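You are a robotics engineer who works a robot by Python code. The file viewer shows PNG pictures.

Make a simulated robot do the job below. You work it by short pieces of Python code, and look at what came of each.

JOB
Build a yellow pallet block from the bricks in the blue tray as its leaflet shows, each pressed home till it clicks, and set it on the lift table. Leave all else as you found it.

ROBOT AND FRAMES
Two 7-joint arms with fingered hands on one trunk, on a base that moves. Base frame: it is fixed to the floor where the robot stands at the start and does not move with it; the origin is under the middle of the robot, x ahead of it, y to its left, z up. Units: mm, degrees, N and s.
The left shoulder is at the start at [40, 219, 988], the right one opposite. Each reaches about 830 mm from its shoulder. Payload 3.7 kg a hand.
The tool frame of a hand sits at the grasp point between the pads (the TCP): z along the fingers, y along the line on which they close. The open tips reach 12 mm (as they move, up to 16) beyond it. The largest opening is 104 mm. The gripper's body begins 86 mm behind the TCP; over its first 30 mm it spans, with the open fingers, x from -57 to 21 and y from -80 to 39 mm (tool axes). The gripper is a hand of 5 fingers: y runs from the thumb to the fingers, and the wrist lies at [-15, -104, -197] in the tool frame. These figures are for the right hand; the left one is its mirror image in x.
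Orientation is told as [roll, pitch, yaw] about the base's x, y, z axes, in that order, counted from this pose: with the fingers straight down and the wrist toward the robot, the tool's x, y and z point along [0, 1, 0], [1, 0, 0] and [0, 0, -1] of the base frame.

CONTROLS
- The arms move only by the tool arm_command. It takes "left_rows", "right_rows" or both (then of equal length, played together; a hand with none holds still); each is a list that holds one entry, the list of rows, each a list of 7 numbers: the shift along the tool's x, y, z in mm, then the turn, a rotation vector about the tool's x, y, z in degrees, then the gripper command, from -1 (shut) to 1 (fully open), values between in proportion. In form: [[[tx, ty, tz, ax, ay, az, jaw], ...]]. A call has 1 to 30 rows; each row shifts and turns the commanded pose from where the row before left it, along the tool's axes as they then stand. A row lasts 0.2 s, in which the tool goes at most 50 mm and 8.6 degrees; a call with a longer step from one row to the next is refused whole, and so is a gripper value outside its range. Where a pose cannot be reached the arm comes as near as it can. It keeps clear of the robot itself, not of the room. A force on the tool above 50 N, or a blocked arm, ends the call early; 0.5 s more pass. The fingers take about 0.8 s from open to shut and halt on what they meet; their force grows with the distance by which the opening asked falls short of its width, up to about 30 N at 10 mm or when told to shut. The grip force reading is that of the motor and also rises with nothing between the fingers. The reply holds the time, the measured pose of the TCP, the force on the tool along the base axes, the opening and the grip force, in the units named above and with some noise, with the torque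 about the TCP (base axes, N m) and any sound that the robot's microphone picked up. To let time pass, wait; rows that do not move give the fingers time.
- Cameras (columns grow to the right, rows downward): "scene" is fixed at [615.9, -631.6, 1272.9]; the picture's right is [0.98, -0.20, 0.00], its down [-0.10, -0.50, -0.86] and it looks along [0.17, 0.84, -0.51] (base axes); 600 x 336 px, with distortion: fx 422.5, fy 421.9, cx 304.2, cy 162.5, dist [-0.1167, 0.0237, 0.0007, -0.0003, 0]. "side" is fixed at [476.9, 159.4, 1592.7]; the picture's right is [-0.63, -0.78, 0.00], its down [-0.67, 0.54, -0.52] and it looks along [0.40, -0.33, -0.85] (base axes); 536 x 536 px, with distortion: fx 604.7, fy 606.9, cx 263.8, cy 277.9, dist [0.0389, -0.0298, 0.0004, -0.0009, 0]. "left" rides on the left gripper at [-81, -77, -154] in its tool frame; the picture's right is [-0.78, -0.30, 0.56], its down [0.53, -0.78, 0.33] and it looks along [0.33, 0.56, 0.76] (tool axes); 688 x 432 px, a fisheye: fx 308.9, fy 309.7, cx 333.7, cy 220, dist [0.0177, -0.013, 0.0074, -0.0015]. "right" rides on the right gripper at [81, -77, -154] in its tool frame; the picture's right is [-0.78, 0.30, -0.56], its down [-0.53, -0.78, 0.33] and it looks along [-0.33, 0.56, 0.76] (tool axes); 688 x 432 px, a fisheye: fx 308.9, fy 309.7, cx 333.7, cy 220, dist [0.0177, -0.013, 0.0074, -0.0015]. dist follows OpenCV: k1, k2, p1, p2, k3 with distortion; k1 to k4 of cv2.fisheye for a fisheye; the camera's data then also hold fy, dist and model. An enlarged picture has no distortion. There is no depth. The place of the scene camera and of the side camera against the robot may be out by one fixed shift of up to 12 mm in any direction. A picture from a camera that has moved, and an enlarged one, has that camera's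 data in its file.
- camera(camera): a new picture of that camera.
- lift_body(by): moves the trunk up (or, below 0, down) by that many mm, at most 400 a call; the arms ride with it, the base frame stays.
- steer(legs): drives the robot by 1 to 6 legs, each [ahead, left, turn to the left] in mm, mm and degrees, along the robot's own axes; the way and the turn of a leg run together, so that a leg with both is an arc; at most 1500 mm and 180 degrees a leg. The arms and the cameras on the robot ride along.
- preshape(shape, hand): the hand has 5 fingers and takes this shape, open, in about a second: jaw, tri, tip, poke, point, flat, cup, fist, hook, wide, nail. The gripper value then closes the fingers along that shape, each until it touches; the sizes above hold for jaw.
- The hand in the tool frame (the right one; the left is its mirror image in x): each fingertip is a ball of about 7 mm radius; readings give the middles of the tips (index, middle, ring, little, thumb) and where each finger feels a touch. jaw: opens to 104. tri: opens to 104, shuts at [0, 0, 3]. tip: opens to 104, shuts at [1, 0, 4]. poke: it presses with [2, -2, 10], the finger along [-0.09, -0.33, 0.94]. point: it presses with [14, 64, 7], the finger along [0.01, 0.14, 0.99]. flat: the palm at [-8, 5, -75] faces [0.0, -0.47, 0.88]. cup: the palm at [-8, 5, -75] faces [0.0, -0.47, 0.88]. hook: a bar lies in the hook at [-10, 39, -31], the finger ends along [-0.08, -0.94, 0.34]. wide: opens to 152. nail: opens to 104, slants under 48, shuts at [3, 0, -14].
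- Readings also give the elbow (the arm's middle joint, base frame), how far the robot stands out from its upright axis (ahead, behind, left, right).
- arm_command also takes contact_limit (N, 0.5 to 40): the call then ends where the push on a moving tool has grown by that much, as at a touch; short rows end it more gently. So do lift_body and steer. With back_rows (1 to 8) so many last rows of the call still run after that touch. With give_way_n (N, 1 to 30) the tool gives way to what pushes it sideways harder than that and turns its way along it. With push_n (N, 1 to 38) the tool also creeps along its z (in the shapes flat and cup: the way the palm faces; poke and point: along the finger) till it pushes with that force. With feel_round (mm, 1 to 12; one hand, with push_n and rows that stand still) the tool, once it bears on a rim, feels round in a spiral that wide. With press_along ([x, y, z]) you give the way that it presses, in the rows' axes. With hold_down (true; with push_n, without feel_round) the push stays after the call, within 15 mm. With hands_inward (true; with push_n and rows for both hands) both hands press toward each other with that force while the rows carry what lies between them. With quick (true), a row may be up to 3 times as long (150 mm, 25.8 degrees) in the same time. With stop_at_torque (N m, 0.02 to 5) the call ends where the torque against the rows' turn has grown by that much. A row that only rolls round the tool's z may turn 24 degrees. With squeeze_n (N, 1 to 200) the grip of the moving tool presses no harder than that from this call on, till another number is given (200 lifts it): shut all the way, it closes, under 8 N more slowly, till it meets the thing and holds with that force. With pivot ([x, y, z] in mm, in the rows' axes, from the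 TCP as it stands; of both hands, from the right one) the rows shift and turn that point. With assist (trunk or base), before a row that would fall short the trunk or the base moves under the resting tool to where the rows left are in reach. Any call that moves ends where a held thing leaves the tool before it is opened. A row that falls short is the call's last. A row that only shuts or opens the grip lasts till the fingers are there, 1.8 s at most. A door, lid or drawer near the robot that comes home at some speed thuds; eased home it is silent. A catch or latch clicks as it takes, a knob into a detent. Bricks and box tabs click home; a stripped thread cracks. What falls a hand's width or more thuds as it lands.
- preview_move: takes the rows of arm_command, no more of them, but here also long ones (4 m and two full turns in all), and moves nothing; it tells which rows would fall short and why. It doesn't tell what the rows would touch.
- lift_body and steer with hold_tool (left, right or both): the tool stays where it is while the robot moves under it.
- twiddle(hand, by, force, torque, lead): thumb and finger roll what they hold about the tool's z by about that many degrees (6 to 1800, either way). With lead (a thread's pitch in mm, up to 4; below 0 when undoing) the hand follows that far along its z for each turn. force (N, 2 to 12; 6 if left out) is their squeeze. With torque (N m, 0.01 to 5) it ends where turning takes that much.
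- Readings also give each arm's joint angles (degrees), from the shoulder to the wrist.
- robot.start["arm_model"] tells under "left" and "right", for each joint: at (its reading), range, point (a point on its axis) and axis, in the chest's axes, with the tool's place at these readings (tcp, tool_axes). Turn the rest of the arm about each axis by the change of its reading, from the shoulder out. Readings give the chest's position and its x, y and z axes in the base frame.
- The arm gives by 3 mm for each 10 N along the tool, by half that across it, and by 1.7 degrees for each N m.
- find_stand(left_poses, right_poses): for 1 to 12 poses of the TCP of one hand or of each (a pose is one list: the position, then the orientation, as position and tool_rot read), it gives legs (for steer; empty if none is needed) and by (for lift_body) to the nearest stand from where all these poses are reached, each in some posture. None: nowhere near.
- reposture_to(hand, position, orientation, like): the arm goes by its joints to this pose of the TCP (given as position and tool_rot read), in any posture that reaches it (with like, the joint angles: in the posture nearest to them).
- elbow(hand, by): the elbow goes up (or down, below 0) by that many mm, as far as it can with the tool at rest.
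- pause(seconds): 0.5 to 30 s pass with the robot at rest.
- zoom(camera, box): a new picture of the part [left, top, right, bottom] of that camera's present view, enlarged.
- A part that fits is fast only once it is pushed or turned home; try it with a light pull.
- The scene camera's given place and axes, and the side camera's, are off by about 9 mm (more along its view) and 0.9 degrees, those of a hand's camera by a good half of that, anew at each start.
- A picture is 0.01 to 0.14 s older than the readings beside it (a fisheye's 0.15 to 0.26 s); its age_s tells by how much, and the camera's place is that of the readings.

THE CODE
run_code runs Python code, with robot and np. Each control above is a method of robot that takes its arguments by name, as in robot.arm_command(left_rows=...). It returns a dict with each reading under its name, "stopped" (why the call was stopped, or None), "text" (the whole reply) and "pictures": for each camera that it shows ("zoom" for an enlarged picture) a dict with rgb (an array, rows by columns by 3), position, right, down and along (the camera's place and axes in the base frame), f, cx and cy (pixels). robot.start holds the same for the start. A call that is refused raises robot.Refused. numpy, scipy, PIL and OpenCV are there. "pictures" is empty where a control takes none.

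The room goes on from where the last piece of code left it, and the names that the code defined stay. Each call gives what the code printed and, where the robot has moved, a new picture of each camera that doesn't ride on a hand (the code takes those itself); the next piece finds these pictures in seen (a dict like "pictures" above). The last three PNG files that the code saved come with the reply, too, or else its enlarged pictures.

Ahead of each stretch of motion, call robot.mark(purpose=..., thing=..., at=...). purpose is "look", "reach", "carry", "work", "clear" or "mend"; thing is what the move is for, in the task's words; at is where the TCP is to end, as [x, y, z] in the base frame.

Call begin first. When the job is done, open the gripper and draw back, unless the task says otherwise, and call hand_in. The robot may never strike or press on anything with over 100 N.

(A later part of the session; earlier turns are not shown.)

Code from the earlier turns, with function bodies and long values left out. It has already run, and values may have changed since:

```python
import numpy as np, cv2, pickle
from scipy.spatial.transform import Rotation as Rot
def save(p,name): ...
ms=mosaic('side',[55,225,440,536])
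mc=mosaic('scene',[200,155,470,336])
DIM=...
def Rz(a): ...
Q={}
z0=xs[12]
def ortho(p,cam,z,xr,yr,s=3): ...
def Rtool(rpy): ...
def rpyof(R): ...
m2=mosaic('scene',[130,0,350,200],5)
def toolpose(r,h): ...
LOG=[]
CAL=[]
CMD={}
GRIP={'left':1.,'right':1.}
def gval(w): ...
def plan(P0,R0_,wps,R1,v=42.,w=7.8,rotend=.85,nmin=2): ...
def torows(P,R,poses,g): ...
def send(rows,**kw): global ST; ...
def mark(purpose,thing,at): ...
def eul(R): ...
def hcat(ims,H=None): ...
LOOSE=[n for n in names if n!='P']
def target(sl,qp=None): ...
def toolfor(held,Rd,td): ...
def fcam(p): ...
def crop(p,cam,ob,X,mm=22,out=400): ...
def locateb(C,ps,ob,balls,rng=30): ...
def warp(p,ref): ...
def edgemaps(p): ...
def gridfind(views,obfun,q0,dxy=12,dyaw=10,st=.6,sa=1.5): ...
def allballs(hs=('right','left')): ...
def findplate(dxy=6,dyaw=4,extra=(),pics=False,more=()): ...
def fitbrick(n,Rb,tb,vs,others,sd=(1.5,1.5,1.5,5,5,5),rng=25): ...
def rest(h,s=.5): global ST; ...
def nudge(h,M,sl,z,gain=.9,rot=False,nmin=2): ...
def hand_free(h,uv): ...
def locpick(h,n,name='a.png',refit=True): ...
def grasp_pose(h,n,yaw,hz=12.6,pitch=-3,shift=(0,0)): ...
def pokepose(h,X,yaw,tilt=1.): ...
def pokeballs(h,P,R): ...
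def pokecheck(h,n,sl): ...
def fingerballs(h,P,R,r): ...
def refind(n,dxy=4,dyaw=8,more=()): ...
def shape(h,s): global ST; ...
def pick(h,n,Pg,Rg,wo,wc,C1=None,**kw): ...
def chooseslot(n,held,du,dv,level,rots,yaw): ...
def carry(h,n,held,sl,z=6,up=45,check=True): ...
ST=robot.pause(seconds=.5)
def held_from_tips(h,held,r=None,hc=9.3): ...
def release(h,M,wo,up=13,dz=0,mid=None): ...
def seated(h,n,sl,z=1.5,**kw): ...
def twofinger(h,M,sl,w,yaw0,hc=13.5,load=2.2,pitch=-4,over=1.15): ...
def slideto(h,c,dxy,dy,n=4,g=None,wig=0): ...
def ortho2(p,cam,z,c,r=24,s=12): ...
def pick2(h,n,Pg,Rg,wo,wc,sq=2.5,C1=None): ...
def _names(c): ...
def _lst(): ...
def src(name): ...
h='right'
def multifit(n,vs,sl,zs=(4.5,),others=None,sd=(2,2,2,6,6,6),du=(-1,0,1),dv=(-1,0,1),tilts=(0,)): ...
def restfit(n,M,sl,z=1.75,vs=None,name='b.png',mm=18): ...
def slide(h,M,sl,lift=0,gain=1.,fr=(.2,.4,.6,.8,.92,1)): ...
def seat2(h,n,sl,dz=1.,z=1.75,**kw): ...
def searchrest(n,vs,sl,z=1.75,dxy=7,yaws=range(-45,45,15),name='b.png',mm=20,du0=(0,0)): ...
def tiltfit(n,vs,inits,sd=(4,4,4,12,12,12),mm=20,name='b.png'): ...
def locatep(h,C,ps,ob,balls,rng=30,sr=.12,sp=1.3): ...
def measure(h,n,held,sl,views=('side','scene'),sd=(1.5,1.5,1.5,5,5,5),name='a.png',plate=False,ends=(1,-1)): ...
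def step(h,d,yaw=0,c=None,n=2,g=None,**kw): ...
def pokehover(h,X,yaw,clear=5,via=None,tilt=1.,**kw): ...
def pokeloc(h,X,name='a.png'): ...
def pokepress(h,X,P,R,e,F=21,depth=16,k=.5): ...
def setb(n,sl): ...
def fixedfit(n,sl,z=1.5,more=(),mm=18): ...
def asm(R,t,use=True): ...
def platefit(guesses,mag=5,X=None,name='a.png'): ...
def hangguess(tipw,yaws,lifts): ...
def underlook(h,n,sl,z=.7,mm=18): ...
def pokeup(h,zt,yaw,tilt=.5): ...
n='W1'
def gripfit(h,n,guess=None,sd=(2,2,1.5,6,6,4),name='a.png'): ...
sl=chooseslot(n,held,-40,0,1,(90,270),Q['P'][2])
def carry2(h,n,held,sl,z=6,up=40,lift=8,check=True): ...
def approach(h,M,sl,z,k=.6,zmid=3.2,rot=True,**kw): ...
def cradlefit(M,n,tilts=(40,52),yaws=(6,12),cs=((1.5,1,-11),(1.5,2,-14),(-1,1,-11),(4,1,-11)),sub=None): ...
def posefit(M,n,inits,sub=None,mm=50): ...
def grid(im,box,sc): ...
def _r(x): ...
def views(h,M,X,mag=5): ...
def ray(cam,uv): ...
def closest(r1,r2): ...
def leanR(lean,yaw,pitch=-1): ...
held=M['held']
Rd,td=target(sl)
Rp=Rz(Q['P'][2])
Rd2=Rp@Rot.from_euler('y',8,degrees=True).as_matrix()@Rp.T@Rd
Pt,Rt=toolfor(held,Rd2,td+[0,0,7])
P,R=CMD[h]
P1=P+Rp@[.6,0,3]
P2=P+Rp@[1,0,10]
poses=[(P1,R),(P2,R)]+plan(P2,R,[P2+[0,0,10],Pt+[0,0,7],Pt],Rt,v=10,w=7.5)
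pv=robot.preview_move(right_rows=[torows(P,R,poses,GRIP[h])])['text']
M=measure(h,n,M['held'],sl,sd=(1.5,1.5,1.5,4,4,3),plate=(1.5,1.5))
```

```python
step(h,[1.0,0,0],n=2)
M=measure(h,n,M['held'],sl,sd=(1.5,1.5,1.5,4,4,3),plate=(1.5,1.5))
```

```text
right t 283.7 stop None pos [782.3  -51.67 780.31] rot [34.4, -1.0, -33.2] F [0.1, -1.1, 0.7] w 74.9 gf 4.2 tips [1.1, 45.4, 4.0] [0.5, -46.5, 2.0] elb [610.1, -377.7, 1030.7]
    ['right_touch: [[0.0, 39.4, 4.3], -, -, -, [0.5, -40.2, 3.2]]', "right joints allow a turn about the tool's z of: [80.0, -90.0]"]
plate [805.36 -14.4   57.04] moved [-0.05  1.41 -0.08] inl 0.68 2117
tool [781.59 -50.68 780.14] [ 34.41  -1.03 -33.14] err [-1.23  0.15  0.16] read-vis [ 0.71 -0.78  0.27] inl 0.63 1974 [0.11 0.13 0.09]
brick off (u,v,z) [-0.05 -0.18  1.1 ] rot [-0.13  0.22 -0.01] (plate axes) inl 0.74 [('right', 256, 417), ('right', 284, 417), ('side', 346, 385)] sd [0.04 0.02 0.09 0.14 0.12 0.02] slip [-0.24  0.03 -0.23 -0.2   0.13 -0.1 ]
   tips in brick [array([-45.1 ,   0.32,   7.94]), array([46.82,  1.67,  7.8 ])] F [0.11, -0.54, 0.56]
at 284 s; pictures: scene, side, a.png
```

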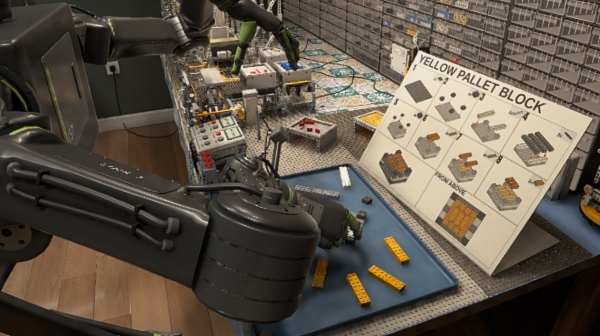

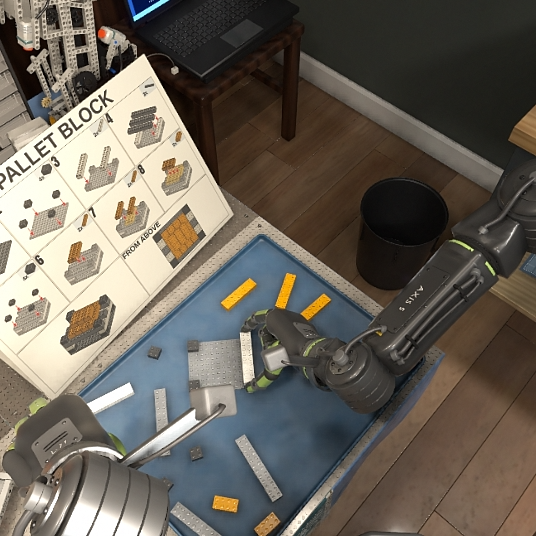

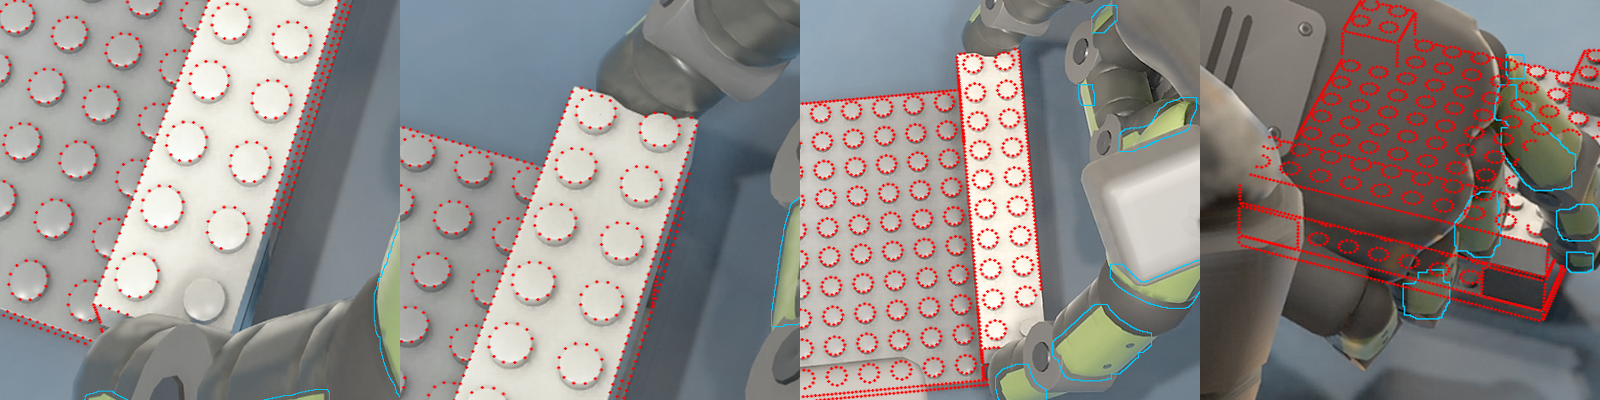

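```python
CAL.append((h,*toolpose(ST,h),M['C'],1.)); Rd,td=target(sl); Rp=Rz(Q['P'][2])
P,R=CMD[h]; e=M['P']-P
Rt=Rz(Q['P'][2]-90)@Rtool([0,-.8,0]); Pt=td+[0,0,1.4+9.6+16]-Rt@[.4,-.3,3.4]-.4*e*[1,1,0]
mark('work','white 2x10 brick',Pt-[0,0,10])
poses=[(P,R),(P+[0,0,1.5],R),(P+[0,0,9],R),(P+[0,0,17],R)]; poses+=plan(poses[-1][0],R,[Pt+[0,0,4],Pt],Rt,v=8,w=8)
gs=[gval(88)]*4+[gval(w_) for w_ in np.linspace(80,47,len(poses)-5)]+[gval(47)]
r=send({h:torows(P,R,poses,gs)},squeeze_n=200); CMD[h]=poses[-1]; rest(h)
M=seat2(h,n,sl,dz=0,z=1.4,plate=(2,2)); print(ST['right_fingertips'])
```

```text
right t 287.6 stop None pos [783.49 -48.55 799.91] rot [0.0, -0.6, -32.8] F [1.0, -0.4, 0.6] w 43.8 gf 0.0 tips [-0.2, 27.6, 4.3] [0.3, -29.5, 3.2] elb [646.6, -287.8, 1078.7]
    ["right joints allow a turn about the tool's z of: [70.0, -90.0]"]
plate [805.24 -14.21  56.98] moved [-0.11  0.19 -0.06] inl 0.69 2247
tool [782.93 -48.26 799.58] [  0.06  -0.68 -32.74] err [-1.15  0.23  0.05] read-vis [ 0.56 -0.29  0.13] inl 0.62 2176 [0.13 0.12 0.08]
brick off (u,v,z) [-0.06 -0.03  1.34] rot [-0.04  0.09  0.06] (plate axes) inl 0.83 [('right', 271, 455), ('right', 304, 455), ('scene', 446, 474)] sd [0.01 0.02 0.02 0.09 0.07 0.03] slip [ 1.03 -0.12 -0.11 -0.22 -0.05 -0.22]
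   tips in brick [array([-30.09,   0.37,  24.75]), array([31.03,  0.62, 26.16])] F [0.07, -0.32, 0.4]
[[0.2, 30.2, 4.7], [-9.6, -4.0, -47.1], [-25.4, -8.2, -54.5], [-37.0, -7.3, -62.1], [0.2, -30.9, 2.6]]
at 288 s; pictures: scene, side, a.png
```

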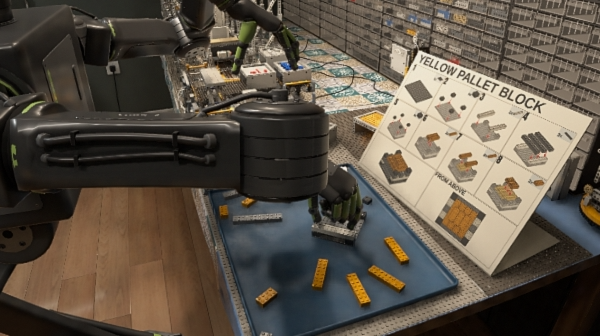

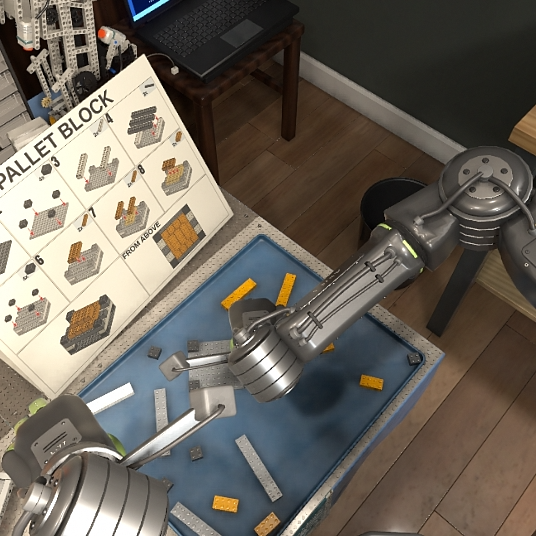

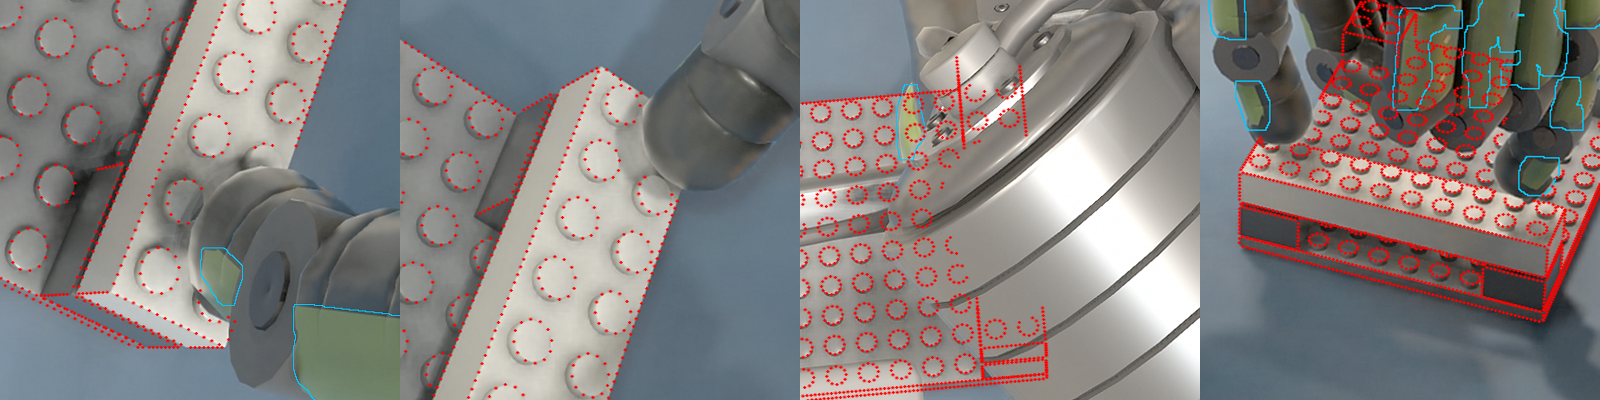

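```python
P,R=CMD[h]; Rt=Rz(Q['P'][2]-90)@Rtool([0,-1.4,0]); P1=P+Rp@[.3,-.3,-4]
poses=[(P1,Rt)]+[(P1-[0,0,z],Rt) for z in np.arange(3,18.1,3)]
r=send({h:torows(P,R,poses,GRIP[h])},contact_limit=24); CMD[h]=poses[-1]
M=underlook(h,n,sl); print(ST['right_fingertips'])
```

```text
right t 290.1 stop stopped in row 7 (right hand): the force on the tool changed by as much as was asked; the commanded pose now lies on the row's line, as far along as the tool got pos [783.49 -47.46 792.51] rot [-0.1, -0.7, -32.9] F [1.5, 0.5, 1.9] w 45.7 gf 0.0 tips [0.2, 30.2, 4.7] [2.0, -30.3, 3.1] elb [645.3, -287.4, 1073.7]
    ['right_touch: [-, -, -, -, [3.2, -32.1, 11.1]]', "right joints allow a turn about the tool's z of: [70.0, -90.0]", "stopped in row 7 (right hand): the force on the tool changed by as much as was asked; the commanded pose now lies on the row's line, as far along as the tool got"]
plate [805.24 -14.24  57.  ] moved [-0.   -0.03  0.02] inl 0.73 1770
tool [785.47 -46.59 791.91] [ -0.12  -0.57 -32.77] err [ 1.98  0.87 -0.59] read-vis [-1.98 -0.87  0.59] inl 0.61 2183 [0.12 0.11 0.07]
brick off (u,v,z) [-0.06  0.    0.61] rot [-1.15  0.22 -0.03] (plate axes) inl 0.84 [('right', 212, 366), ('right', 255, 366), ('scene', 422, 444)] sd [0.01 0.02 0.02 0.1  0.08 0.03] slip [-2.04 -0.88  0.5  -0.89 -1.   -0.1 ]
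   tips in brick [array([-31.64,  -2.42,  17.15]), array([28.85, -3.94, 19.37])] F None
[[0.2, 30.2, 4.7], [-9.6, -4.0, -47.1], [-25.4, -8.2, -54.5], [-37.0, -7.3, -62.1], [2.0, -30.3, 3.1]]
at 290 s; pictures: scene, side, a.png, b.png
```

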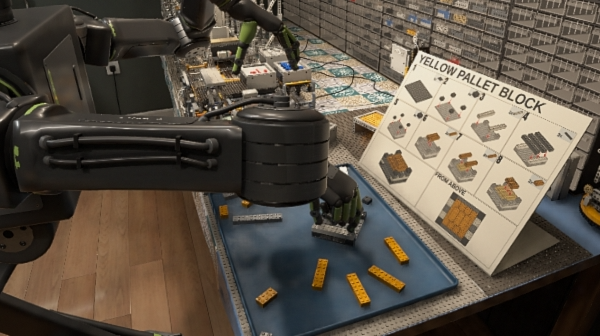

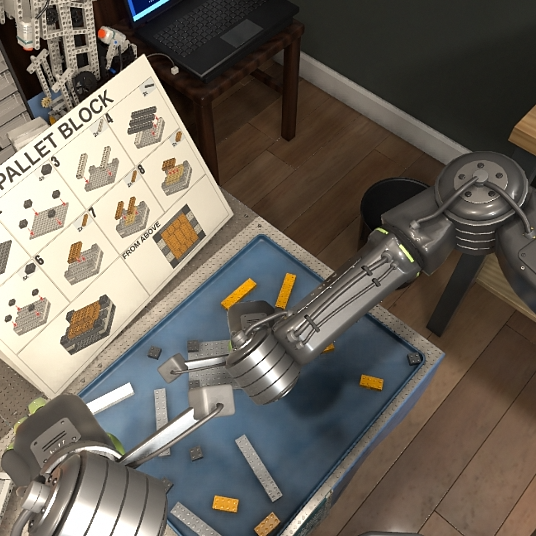

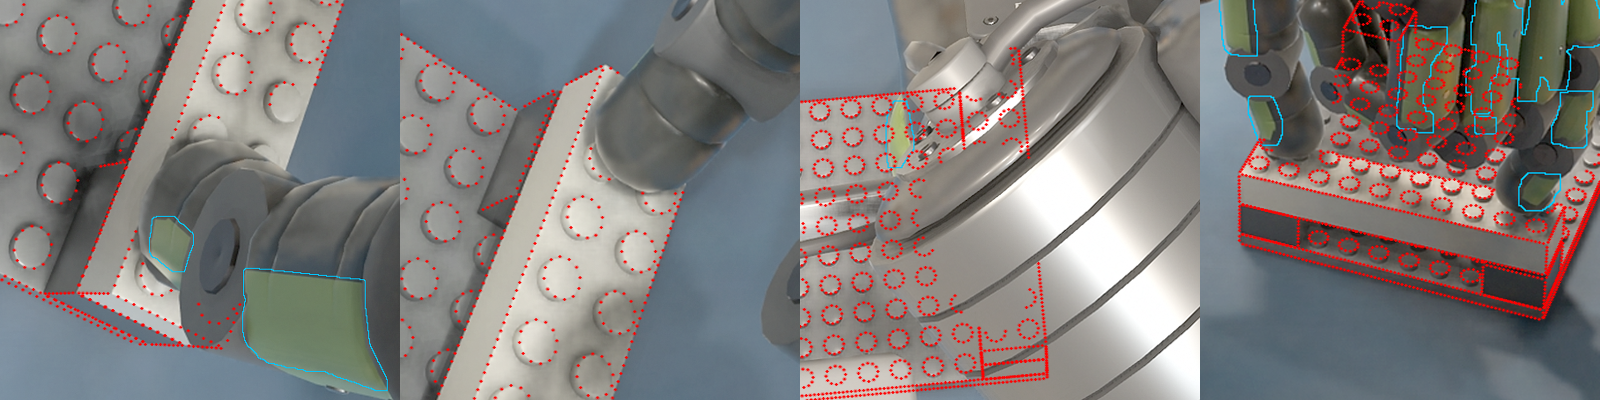

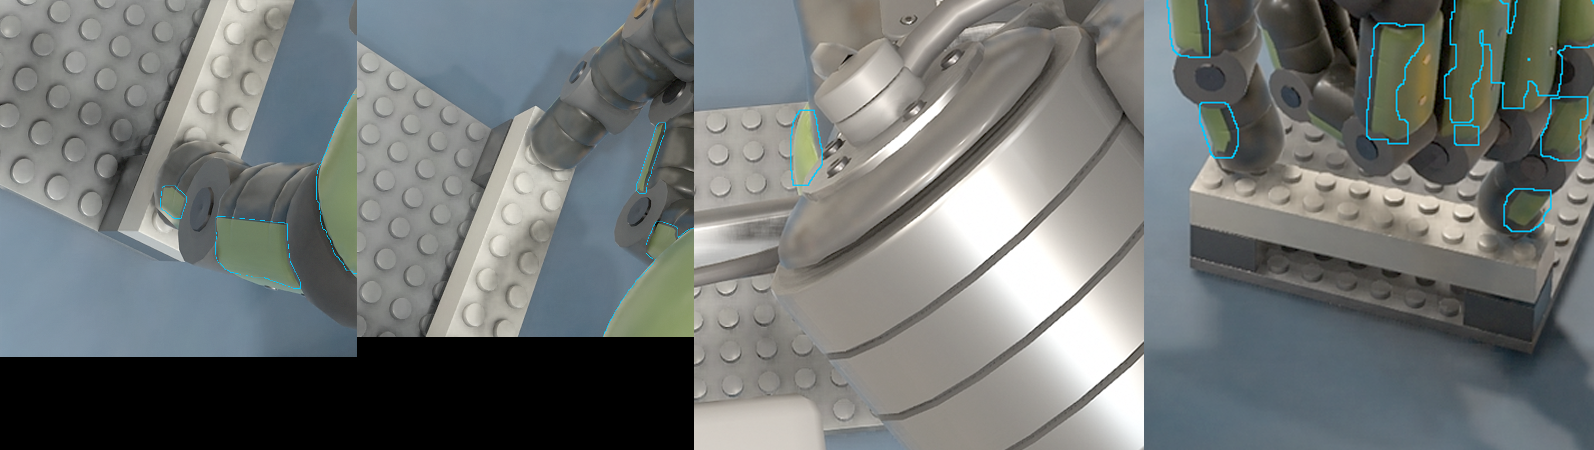

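```python
CMD[h]=(np.r_[P1[:2],791.3],Rt); P,R=CMD[h]
Rt2=Rz(Q['P'][2]-90)@Rtool([0,2.5,0]); P2=P+Rp@[-1.3,.6,3.6]
poses=[((P+P2)/2+[0,0,1],Rz(Q['P'][2]-90)@Rtool([0,.5,0])),(P2,Rt2)]+[(P2-[0,0,z],Rt2) for z in np.arange(3,21.1,3)]
r=send({h:torows(P,R,poses,GRIP[h])},contact_limit=32); CMD[h]=poses[-1]
M=underlook(h,n,sl); print(ST['right_fingertips'])
```

```text
right t 292.4 stop None pos [786.09 -49.46 790.71] rot [0.6, 0.5, -33.3] F [-5.8, -2.5, 29.7] w 45.9 gf 0.1 tips [-0.8, 27.7, 4.0] [-0.9, -30.8, 2.9] elb [641.6, -290.6, 1071.2]
    ['right_touch: [[1.7, 29.8, 11.4], -, -, -, [0.9, -31.3, 9.4]]', "right joints allow a turn about the tool's z of: [80.0, -80.0]"]
plate [803.86 -14.24  57.32] moved [-1.38 -0.    0.33] inl 0.73 1899
tool [784.52 -49.27 790.75] [  0.58   0.43 -33.23] err [-1.57  0.19  0.04] read-vis [ 1.57 -0.19 -0.04] inl 0.64 2099 [0.13 0.12 0.07]
brick off (u,v,z) [-0.05 -0.03 -0.04] rot [0.06 1.05 0.02] (plate axes) inl 0.82 [('right', 221, 406), ('right', 277, 406), ('scene', 380, 409)] sd [0.01 0.02 0.02 0.1  0.07 0.03] slip [ 1.62 -0.17 -0.77 -0.83  0.64  0.  ]
   tips in brick [array([-30.24,   1.24,  17.45]), array([28.25,  0.79, 18.93])] F None
[[-0.8, 27.7, 4.0], [-9.6, -4.0, -47.1], [-25.4, -8.2, -54.5], [-37.0, -7.3, -62.1], [-0.9, -30.8, 2.9]]
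at 292 s; pictures: scene, side, a.png, b.png
```

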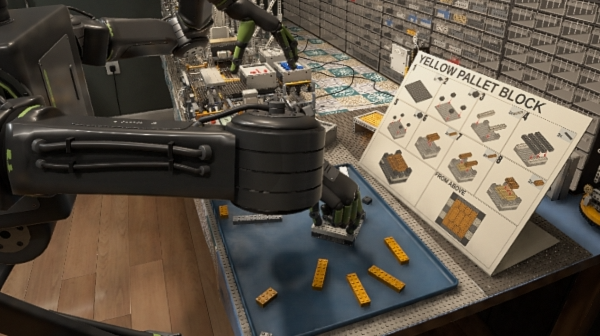

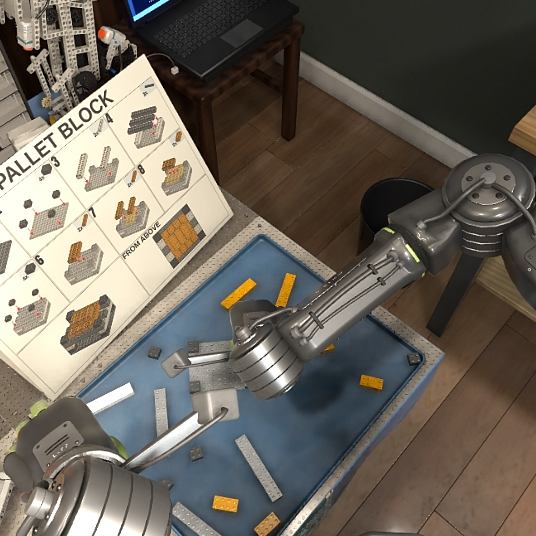

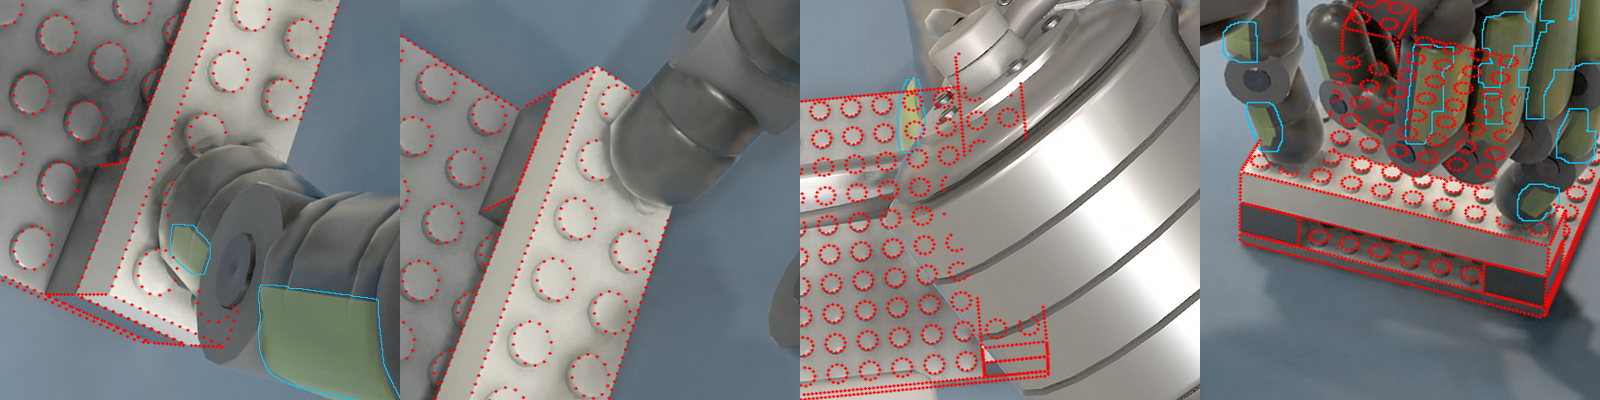

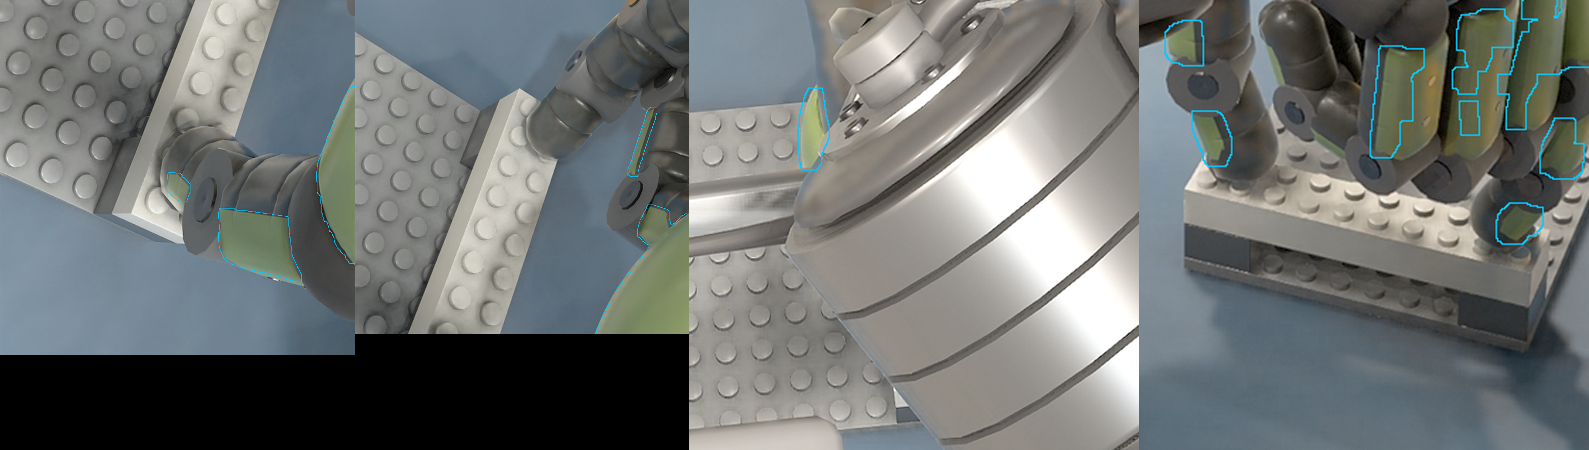

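```python
P,R=CMD[h]; poses=[(P+Rp@[-a,0,-z],R) for a,z in ((1,0),(2,1),(2.6,2.5),(2.6,4))]
r=send({h:torows(P,R,poses,GRIP[h])}); CMD[h]=poses[-1]; print(r['left_position'],r['chest position'])
```

```text
right t 293.7 stop None pos [782.19 -49.76 791.61] rot [1.0, 0.5, -33.3] F [-4.6, -1.3, 34.8] w 46.4 gf 0.1 tips [1.0, 30.1, 3.2] [0.4, -30.1, 2.6] elb [643.9, -293.9, 1067.2]
    ['right_touch: [[4.3, 32.4, 11.1], -, -, -, [3.5, -33.3, 11.5]]', "right joints allow a turn about the tool's z of: [80.0, -80.0]"]
[684.1, 184.0, 1015.2] [272.3, -18.2, 1093.2]
at 294 s; pictures: scene, side
```

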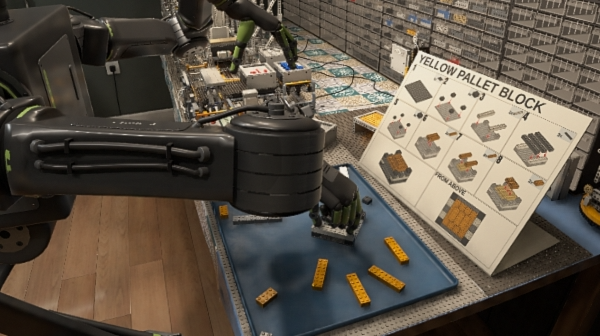

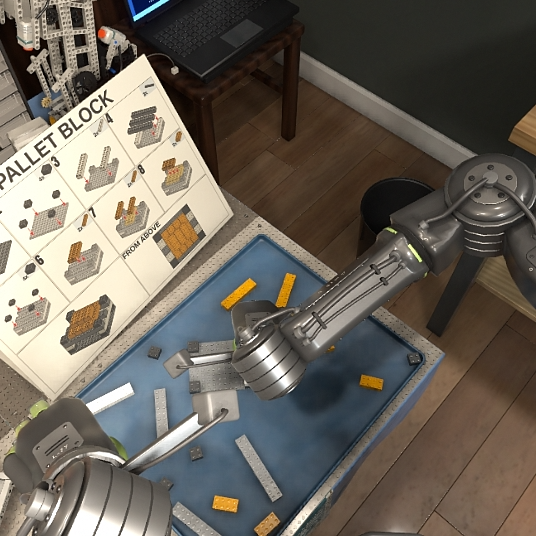

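```python
print(src('zc')[1]); print(src('Z')[1])
HEARD=[]
def _wrap(name):
    f0=getattr(robot,name)
    if getattr(f0,'_w',False): return
    def f1(*a,**k_):
        r=f0(*a,**k_); t=r.get('text','') if isinstance(r,dict) else ''
        for l in t.split('\n'):
            if 'heard' in l: HEARD.append((name,r.get('time_s'),l)); print('>>>',name,l)
        return r
    f1._w=True; setattr(robot,name,f1)
for nm in ('zoom','camera','pause','arm_command','preshape','preview_move','lift_body','steer'):
    try: _wrap(nm)
    except Exception as e_: print(nm,e_)
M=underlook(h,n,sl); r_=robot.camera(camera='scene'); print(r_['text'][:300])
```

```text
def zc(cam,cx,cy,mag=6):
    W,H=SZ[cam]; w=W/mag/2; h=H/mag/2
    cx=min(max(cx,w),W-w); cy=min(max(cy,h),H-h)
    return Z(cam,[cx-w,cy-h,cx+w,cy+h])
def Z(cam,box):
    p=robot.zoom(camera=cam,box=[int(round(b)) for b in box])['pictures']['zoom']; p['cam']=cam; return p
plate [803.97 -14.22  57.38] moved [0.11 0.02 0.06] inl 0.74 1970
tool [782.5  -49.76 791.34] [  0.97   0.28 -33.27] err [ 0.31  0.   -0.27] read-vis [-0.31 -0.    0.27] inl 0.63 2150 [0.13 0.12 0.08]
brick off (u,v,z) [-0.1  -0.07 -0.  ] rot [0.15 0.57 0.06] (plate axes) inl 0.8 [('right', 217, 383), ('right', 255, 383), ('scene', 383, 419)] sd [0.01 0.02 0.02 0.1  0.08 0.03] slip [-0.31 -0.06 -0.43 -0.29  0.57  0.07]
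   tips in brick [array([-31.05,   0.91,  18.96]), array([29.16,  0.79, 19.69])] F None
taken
at 294 s; pictures: a.png, b.png
```

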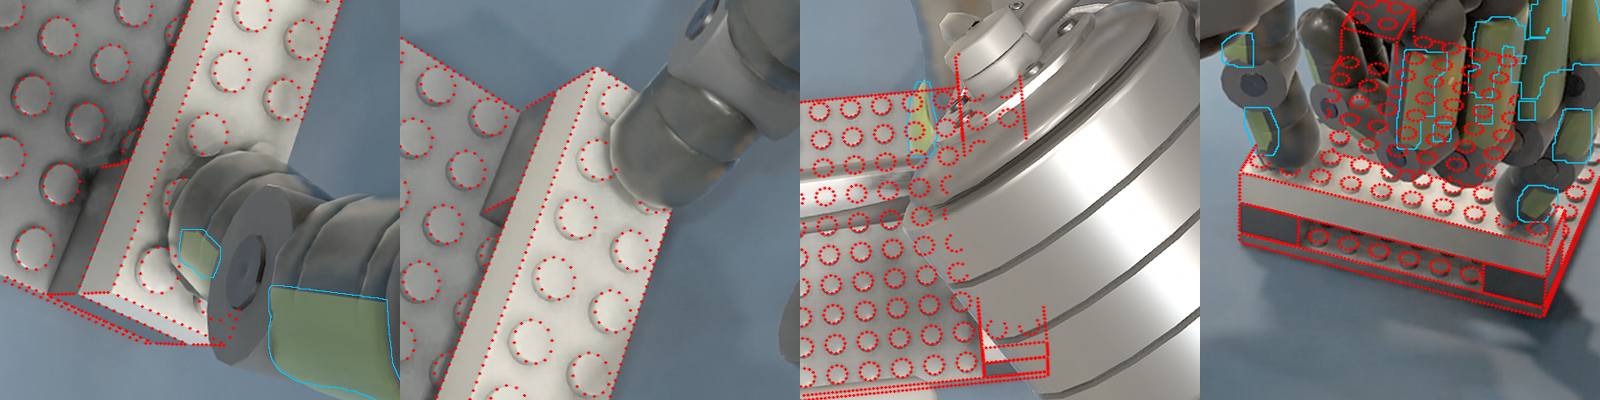

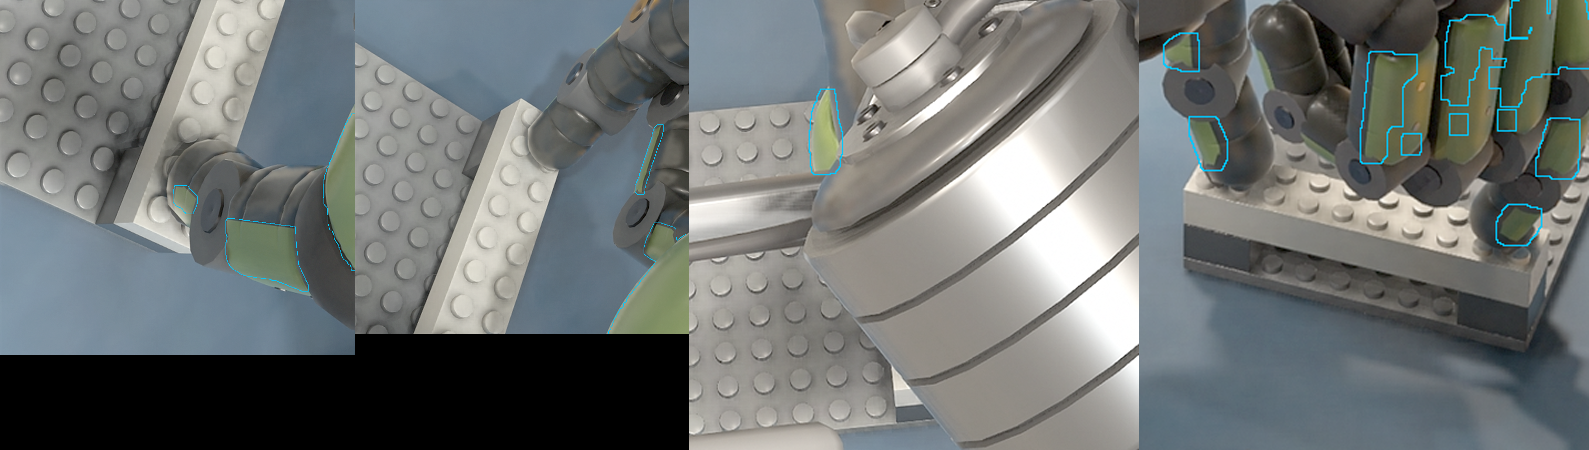

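```python
P,R=CMD[h]; Rr_=Rz(Q['P'][2]-90)@Rtool([3,2.5,0]); poses=plan(P,R,[P+Rp@[-3,0,0]],Rr_,v=1.2,w=1.5,nmin=3)
r=send({h:torows(P,R,poses,GRIP[h])}); CMD[h]=poses[-1]; print(np.array(r['right_contact_force'])@Rp, r['right_ft_torque'])
```

```text
right t 295.2 stop None pos [782.29 -51.36 791.01] rot [4.2, 0.4, -32.3] F [-3.2, 1.6, 34.1] w 47.2 gf 0.0 tips [-0.5, 29.9, 3.8] [0.4, -30.1, 2.6] elb [638.5, -302.9, 1065.2]
    ['right_touch: [[2.8, 31.4, 12.1], -, -, -, [-3.3, -32.7, 9.9]]', "right joints allow a turn about the tool's z of: [70.0, -90.0]"]
[-0.4   3.56 34.1 ] [-0.24, -0.5, -0.03]
at 295 s; pictures: scene, side
```

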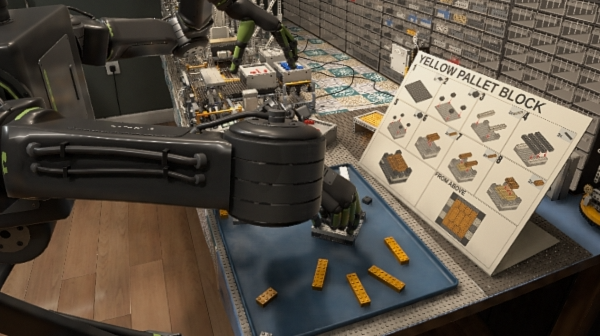

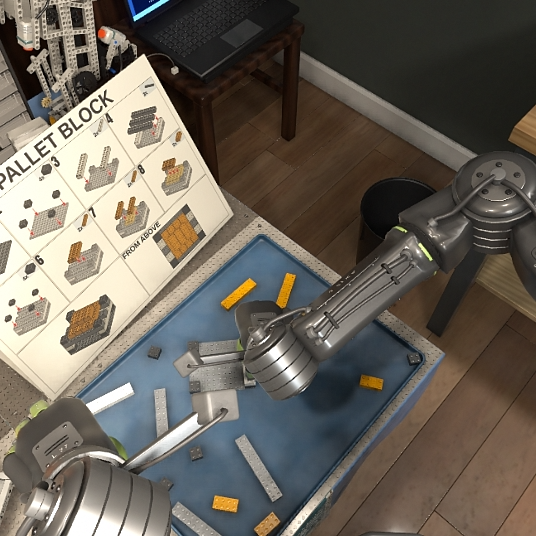

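```python
M=underlook(h,n,sl)
p,cf=M['allv'][-1]; Rp=Rz(Q['P'][2]); o0=np.r_[Q['P'][:2],z0]
ims=[crop(p,cf(0),[],o0+Rp@[-46,v_,12.8],12,480) for v_ in (32,-32)]
p,cf=M['allv'][0]; ims.append(crop(p,cf(0),[],o0+Rp@[-32,32,12.8],12,480))
p,cf=M['allv'][1]; ims.append(crop(p,cf(0),[],o0+Rp@[-32,-32,12.8],12,480))
save(np.vstack([hcat(ims[:2]),hcat(ims[2:])]),'b.png')
for rows,kw,r_ in LOG[-6:]: print(r_['time_s'],[l for l in r_['text'].split('\n') if not l.startswith(('left','right','chest','robot','trunk','stands','time'))])
```

```text
plate [804.08 -14.23  57.44] moved [ 0.11 -0.01  0.06] inl 0.75 1974
tool [781.85 -50.44 790.92] [  4.13   0.22 -32.4 ] err [-0.45  0.92 -0.09] read-vis [ 0.45 -0.92  0.09] inl 0.62 2217 [0.13 0.13 0.07]
brick off (u,v,z) [-0.07 -0.08 -0.05] rot [0.11 0.52 0.07] (plate axes) inl 0.78 [('right', 223, 401), ('right', 279, 401), ('side', 119, 203), ('scene', 343, 401)] sd [0.01 0.02 0.03 0.1  0.08 0.03] slip [ 0.48 -0.95 -0.66 -0.26  0.45  0.21]
   tips in brick [array([-30.52,   2.76,  17.93]), array([29.47,  2.06, 19.32])] F None
283.7 []
287.6 []
290.1 ["stopped in row 7 (right hand): the force on the tool changed by as much as was asked; the commanded pose now lies on the row's line, as far along as the tool got"]
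292.4 []
293.7 []
295.2 []
at 295 s; pictures: a.png, b.png
```

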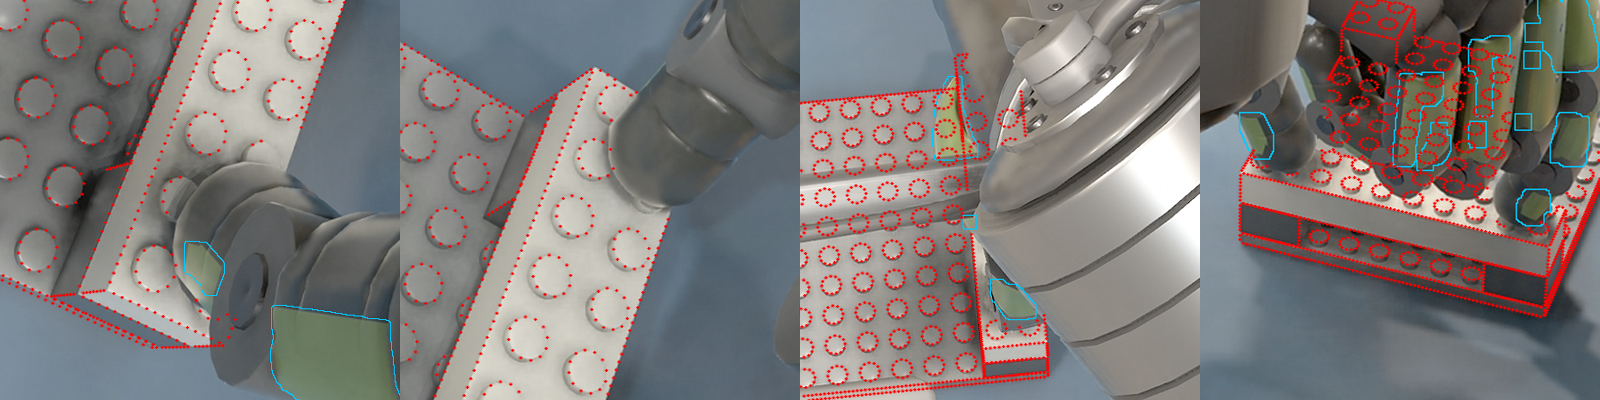

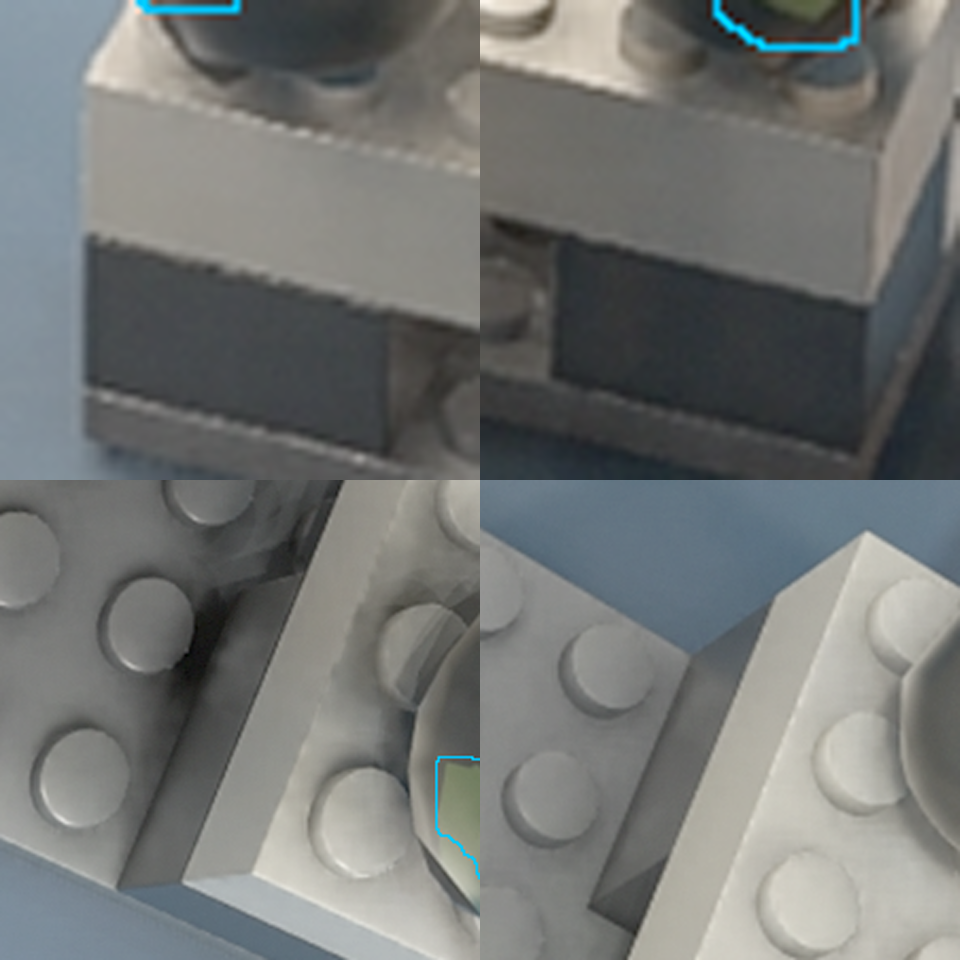

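```python
P,R=CMD[h]; Rr_=Rz(Q['P'][2]-90)@Rtool([1.5,-.8,0]); poses=plan(P,R,[P+Rp@[.5,0,0]],Rr_,v=1.2,w=1.2,nmin=3)
r=send({h:torows(P,R,poses,GRIP[h])}); CMD[h]=poses[-1]; print(np.array(r['right_contact_force'])@Rp, np.array(r['right_ft_torque'])@Rp)
```

```text
>>> arm_command heard: click
right t 296.7 stop None pos [780.19 -49.76 791.51] rot [2.4, -0.7, -32.2] F [-1.9, 2.4, 34.4] w 46.8 gf 0.0 tips [0.3, 32.3, 4.2] [0.0, -28.9, 3.1] elb [645.3, -297.9, 1069.6]
    ['right_touch: [[-0.2, 33.5, 10.6], -, -, -, [1.9, -33.0, 11.6]]', "right joints allow a turn about the tool's z of: [70.0, -90.0]", 'heard: click']
[ 1.    2.89 34.4 ] [ 0.52 -0.09  0.06]
at 297 s; pictures: scene, side
```

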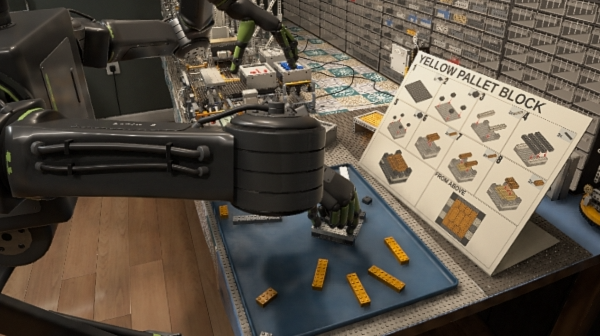

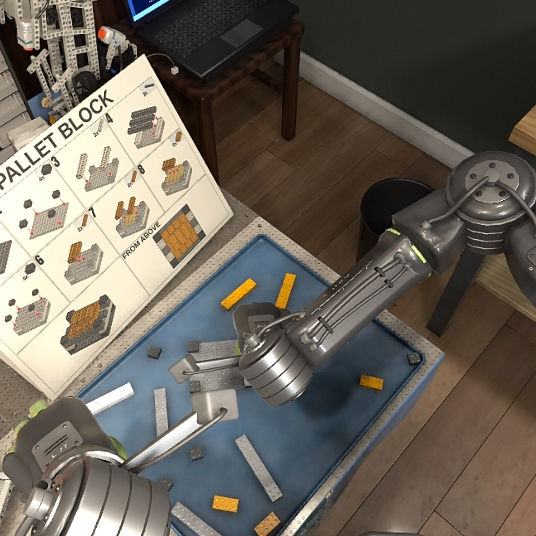

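```python
setb('W1',sl); Rd,td=target(sl)
print('cmd rel. bar',(CMD[h][0]-td)@Rp, rpyof(CMD[h][1]))
print(src('ortho')[1]); print(src('camfix')[1]); print(src('mosaic')[1][:400]); print(src('loose')[1]); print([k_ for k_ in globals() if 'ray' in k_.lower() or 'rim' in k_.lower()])
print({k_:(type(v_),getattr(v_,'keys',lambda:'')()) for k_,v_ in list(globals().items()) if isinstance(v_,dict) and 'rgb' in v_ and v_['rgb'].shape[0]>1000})
```

```text
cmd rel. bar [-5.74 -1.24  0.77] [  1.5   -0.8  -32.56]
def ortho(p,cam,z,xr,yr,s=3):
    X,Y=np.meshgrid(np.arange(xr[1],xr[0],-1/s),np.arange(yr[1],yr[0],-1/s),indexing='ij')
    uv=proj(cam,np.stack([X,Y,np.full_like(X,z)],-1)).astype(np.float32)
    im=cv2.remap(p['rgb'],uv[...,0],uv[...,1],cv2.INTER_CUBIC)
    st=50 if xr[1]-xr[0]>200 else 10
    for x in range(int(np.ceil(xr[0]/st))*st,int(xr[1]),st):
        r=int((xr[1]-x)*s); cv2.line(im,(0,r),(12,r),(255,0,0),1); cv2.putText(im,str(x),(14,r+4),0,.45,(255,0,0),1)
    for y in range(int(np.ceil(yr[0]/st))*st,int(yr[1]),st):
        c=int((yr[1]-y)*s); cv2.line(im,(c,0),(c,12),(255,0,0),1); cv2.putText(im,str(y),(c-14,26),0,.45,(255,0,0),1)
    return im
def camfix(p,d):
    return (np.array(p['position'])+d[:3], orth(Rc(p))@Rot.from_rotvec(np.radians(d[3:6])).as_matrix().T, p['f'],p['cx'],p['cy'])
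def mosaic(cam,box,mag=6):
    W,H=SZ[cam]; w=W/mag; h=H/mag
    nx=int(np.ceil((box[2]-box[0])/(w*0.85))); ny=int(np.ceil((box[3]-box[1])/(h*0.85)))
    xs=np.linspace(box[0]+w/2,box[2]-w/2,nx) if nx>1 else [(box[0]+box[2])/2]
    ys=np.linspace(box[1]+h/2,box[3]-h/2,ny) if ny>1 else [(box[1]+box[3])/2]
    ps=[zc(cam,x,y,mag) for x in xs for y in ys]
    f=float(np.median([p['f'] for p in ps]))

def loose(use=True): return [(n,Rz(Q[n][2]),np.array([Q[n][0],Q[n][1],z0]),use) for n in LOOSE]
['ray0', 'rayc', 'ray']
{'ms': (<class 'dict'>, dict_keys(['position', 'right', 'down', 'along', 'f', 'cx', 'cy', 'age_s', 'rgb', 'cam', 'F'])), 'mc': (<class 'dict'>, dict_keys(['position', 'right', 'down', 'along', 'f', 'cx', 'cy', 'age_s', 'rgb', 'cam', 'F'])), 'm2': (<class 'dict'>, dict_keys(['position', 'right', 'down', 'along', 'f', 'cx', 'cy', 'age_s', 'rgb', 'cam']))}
at 297 s; pictures: none, as the robot has not moved
```

```python
print(ms['cam'],mc['cam'],m2['cam'])
def topview(p,z=z0+8,xr=(530,1010),yr=(-320,300),s=1.6):
    im=np.ascontiguousarray(ortho(p,fcam(p),z,xr,yr,s))
    for n_ in LOOSE+['P']:
        a,b_=DIM[n_]; c=np.array([[a*4,b_*4,0],[-a*4,b_*4,0],[-a*4,-b_*4,0],[a*4,-b_*4,0]])@Rz(Q[n_][2]).T+np.r_[Q[n_][:2],0]
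        pts=np.c_[(yr[1]-c[:,1])*s,(xr[1]-c[:,0])*s].astype(np.int32); cv2.polylines(im,[pts],True,(255,0,0),1); cv2.putText(im,n_,tuple(int(v) for v in pts.mean(0)+[10,0]),0,.45,(255,255,0),1)
    return im
save(topview(ms),'a.png'); save(topview(mc),'b.png')
```

```text
side scene scene
at 297 s; pictures: a.png, b.png
```

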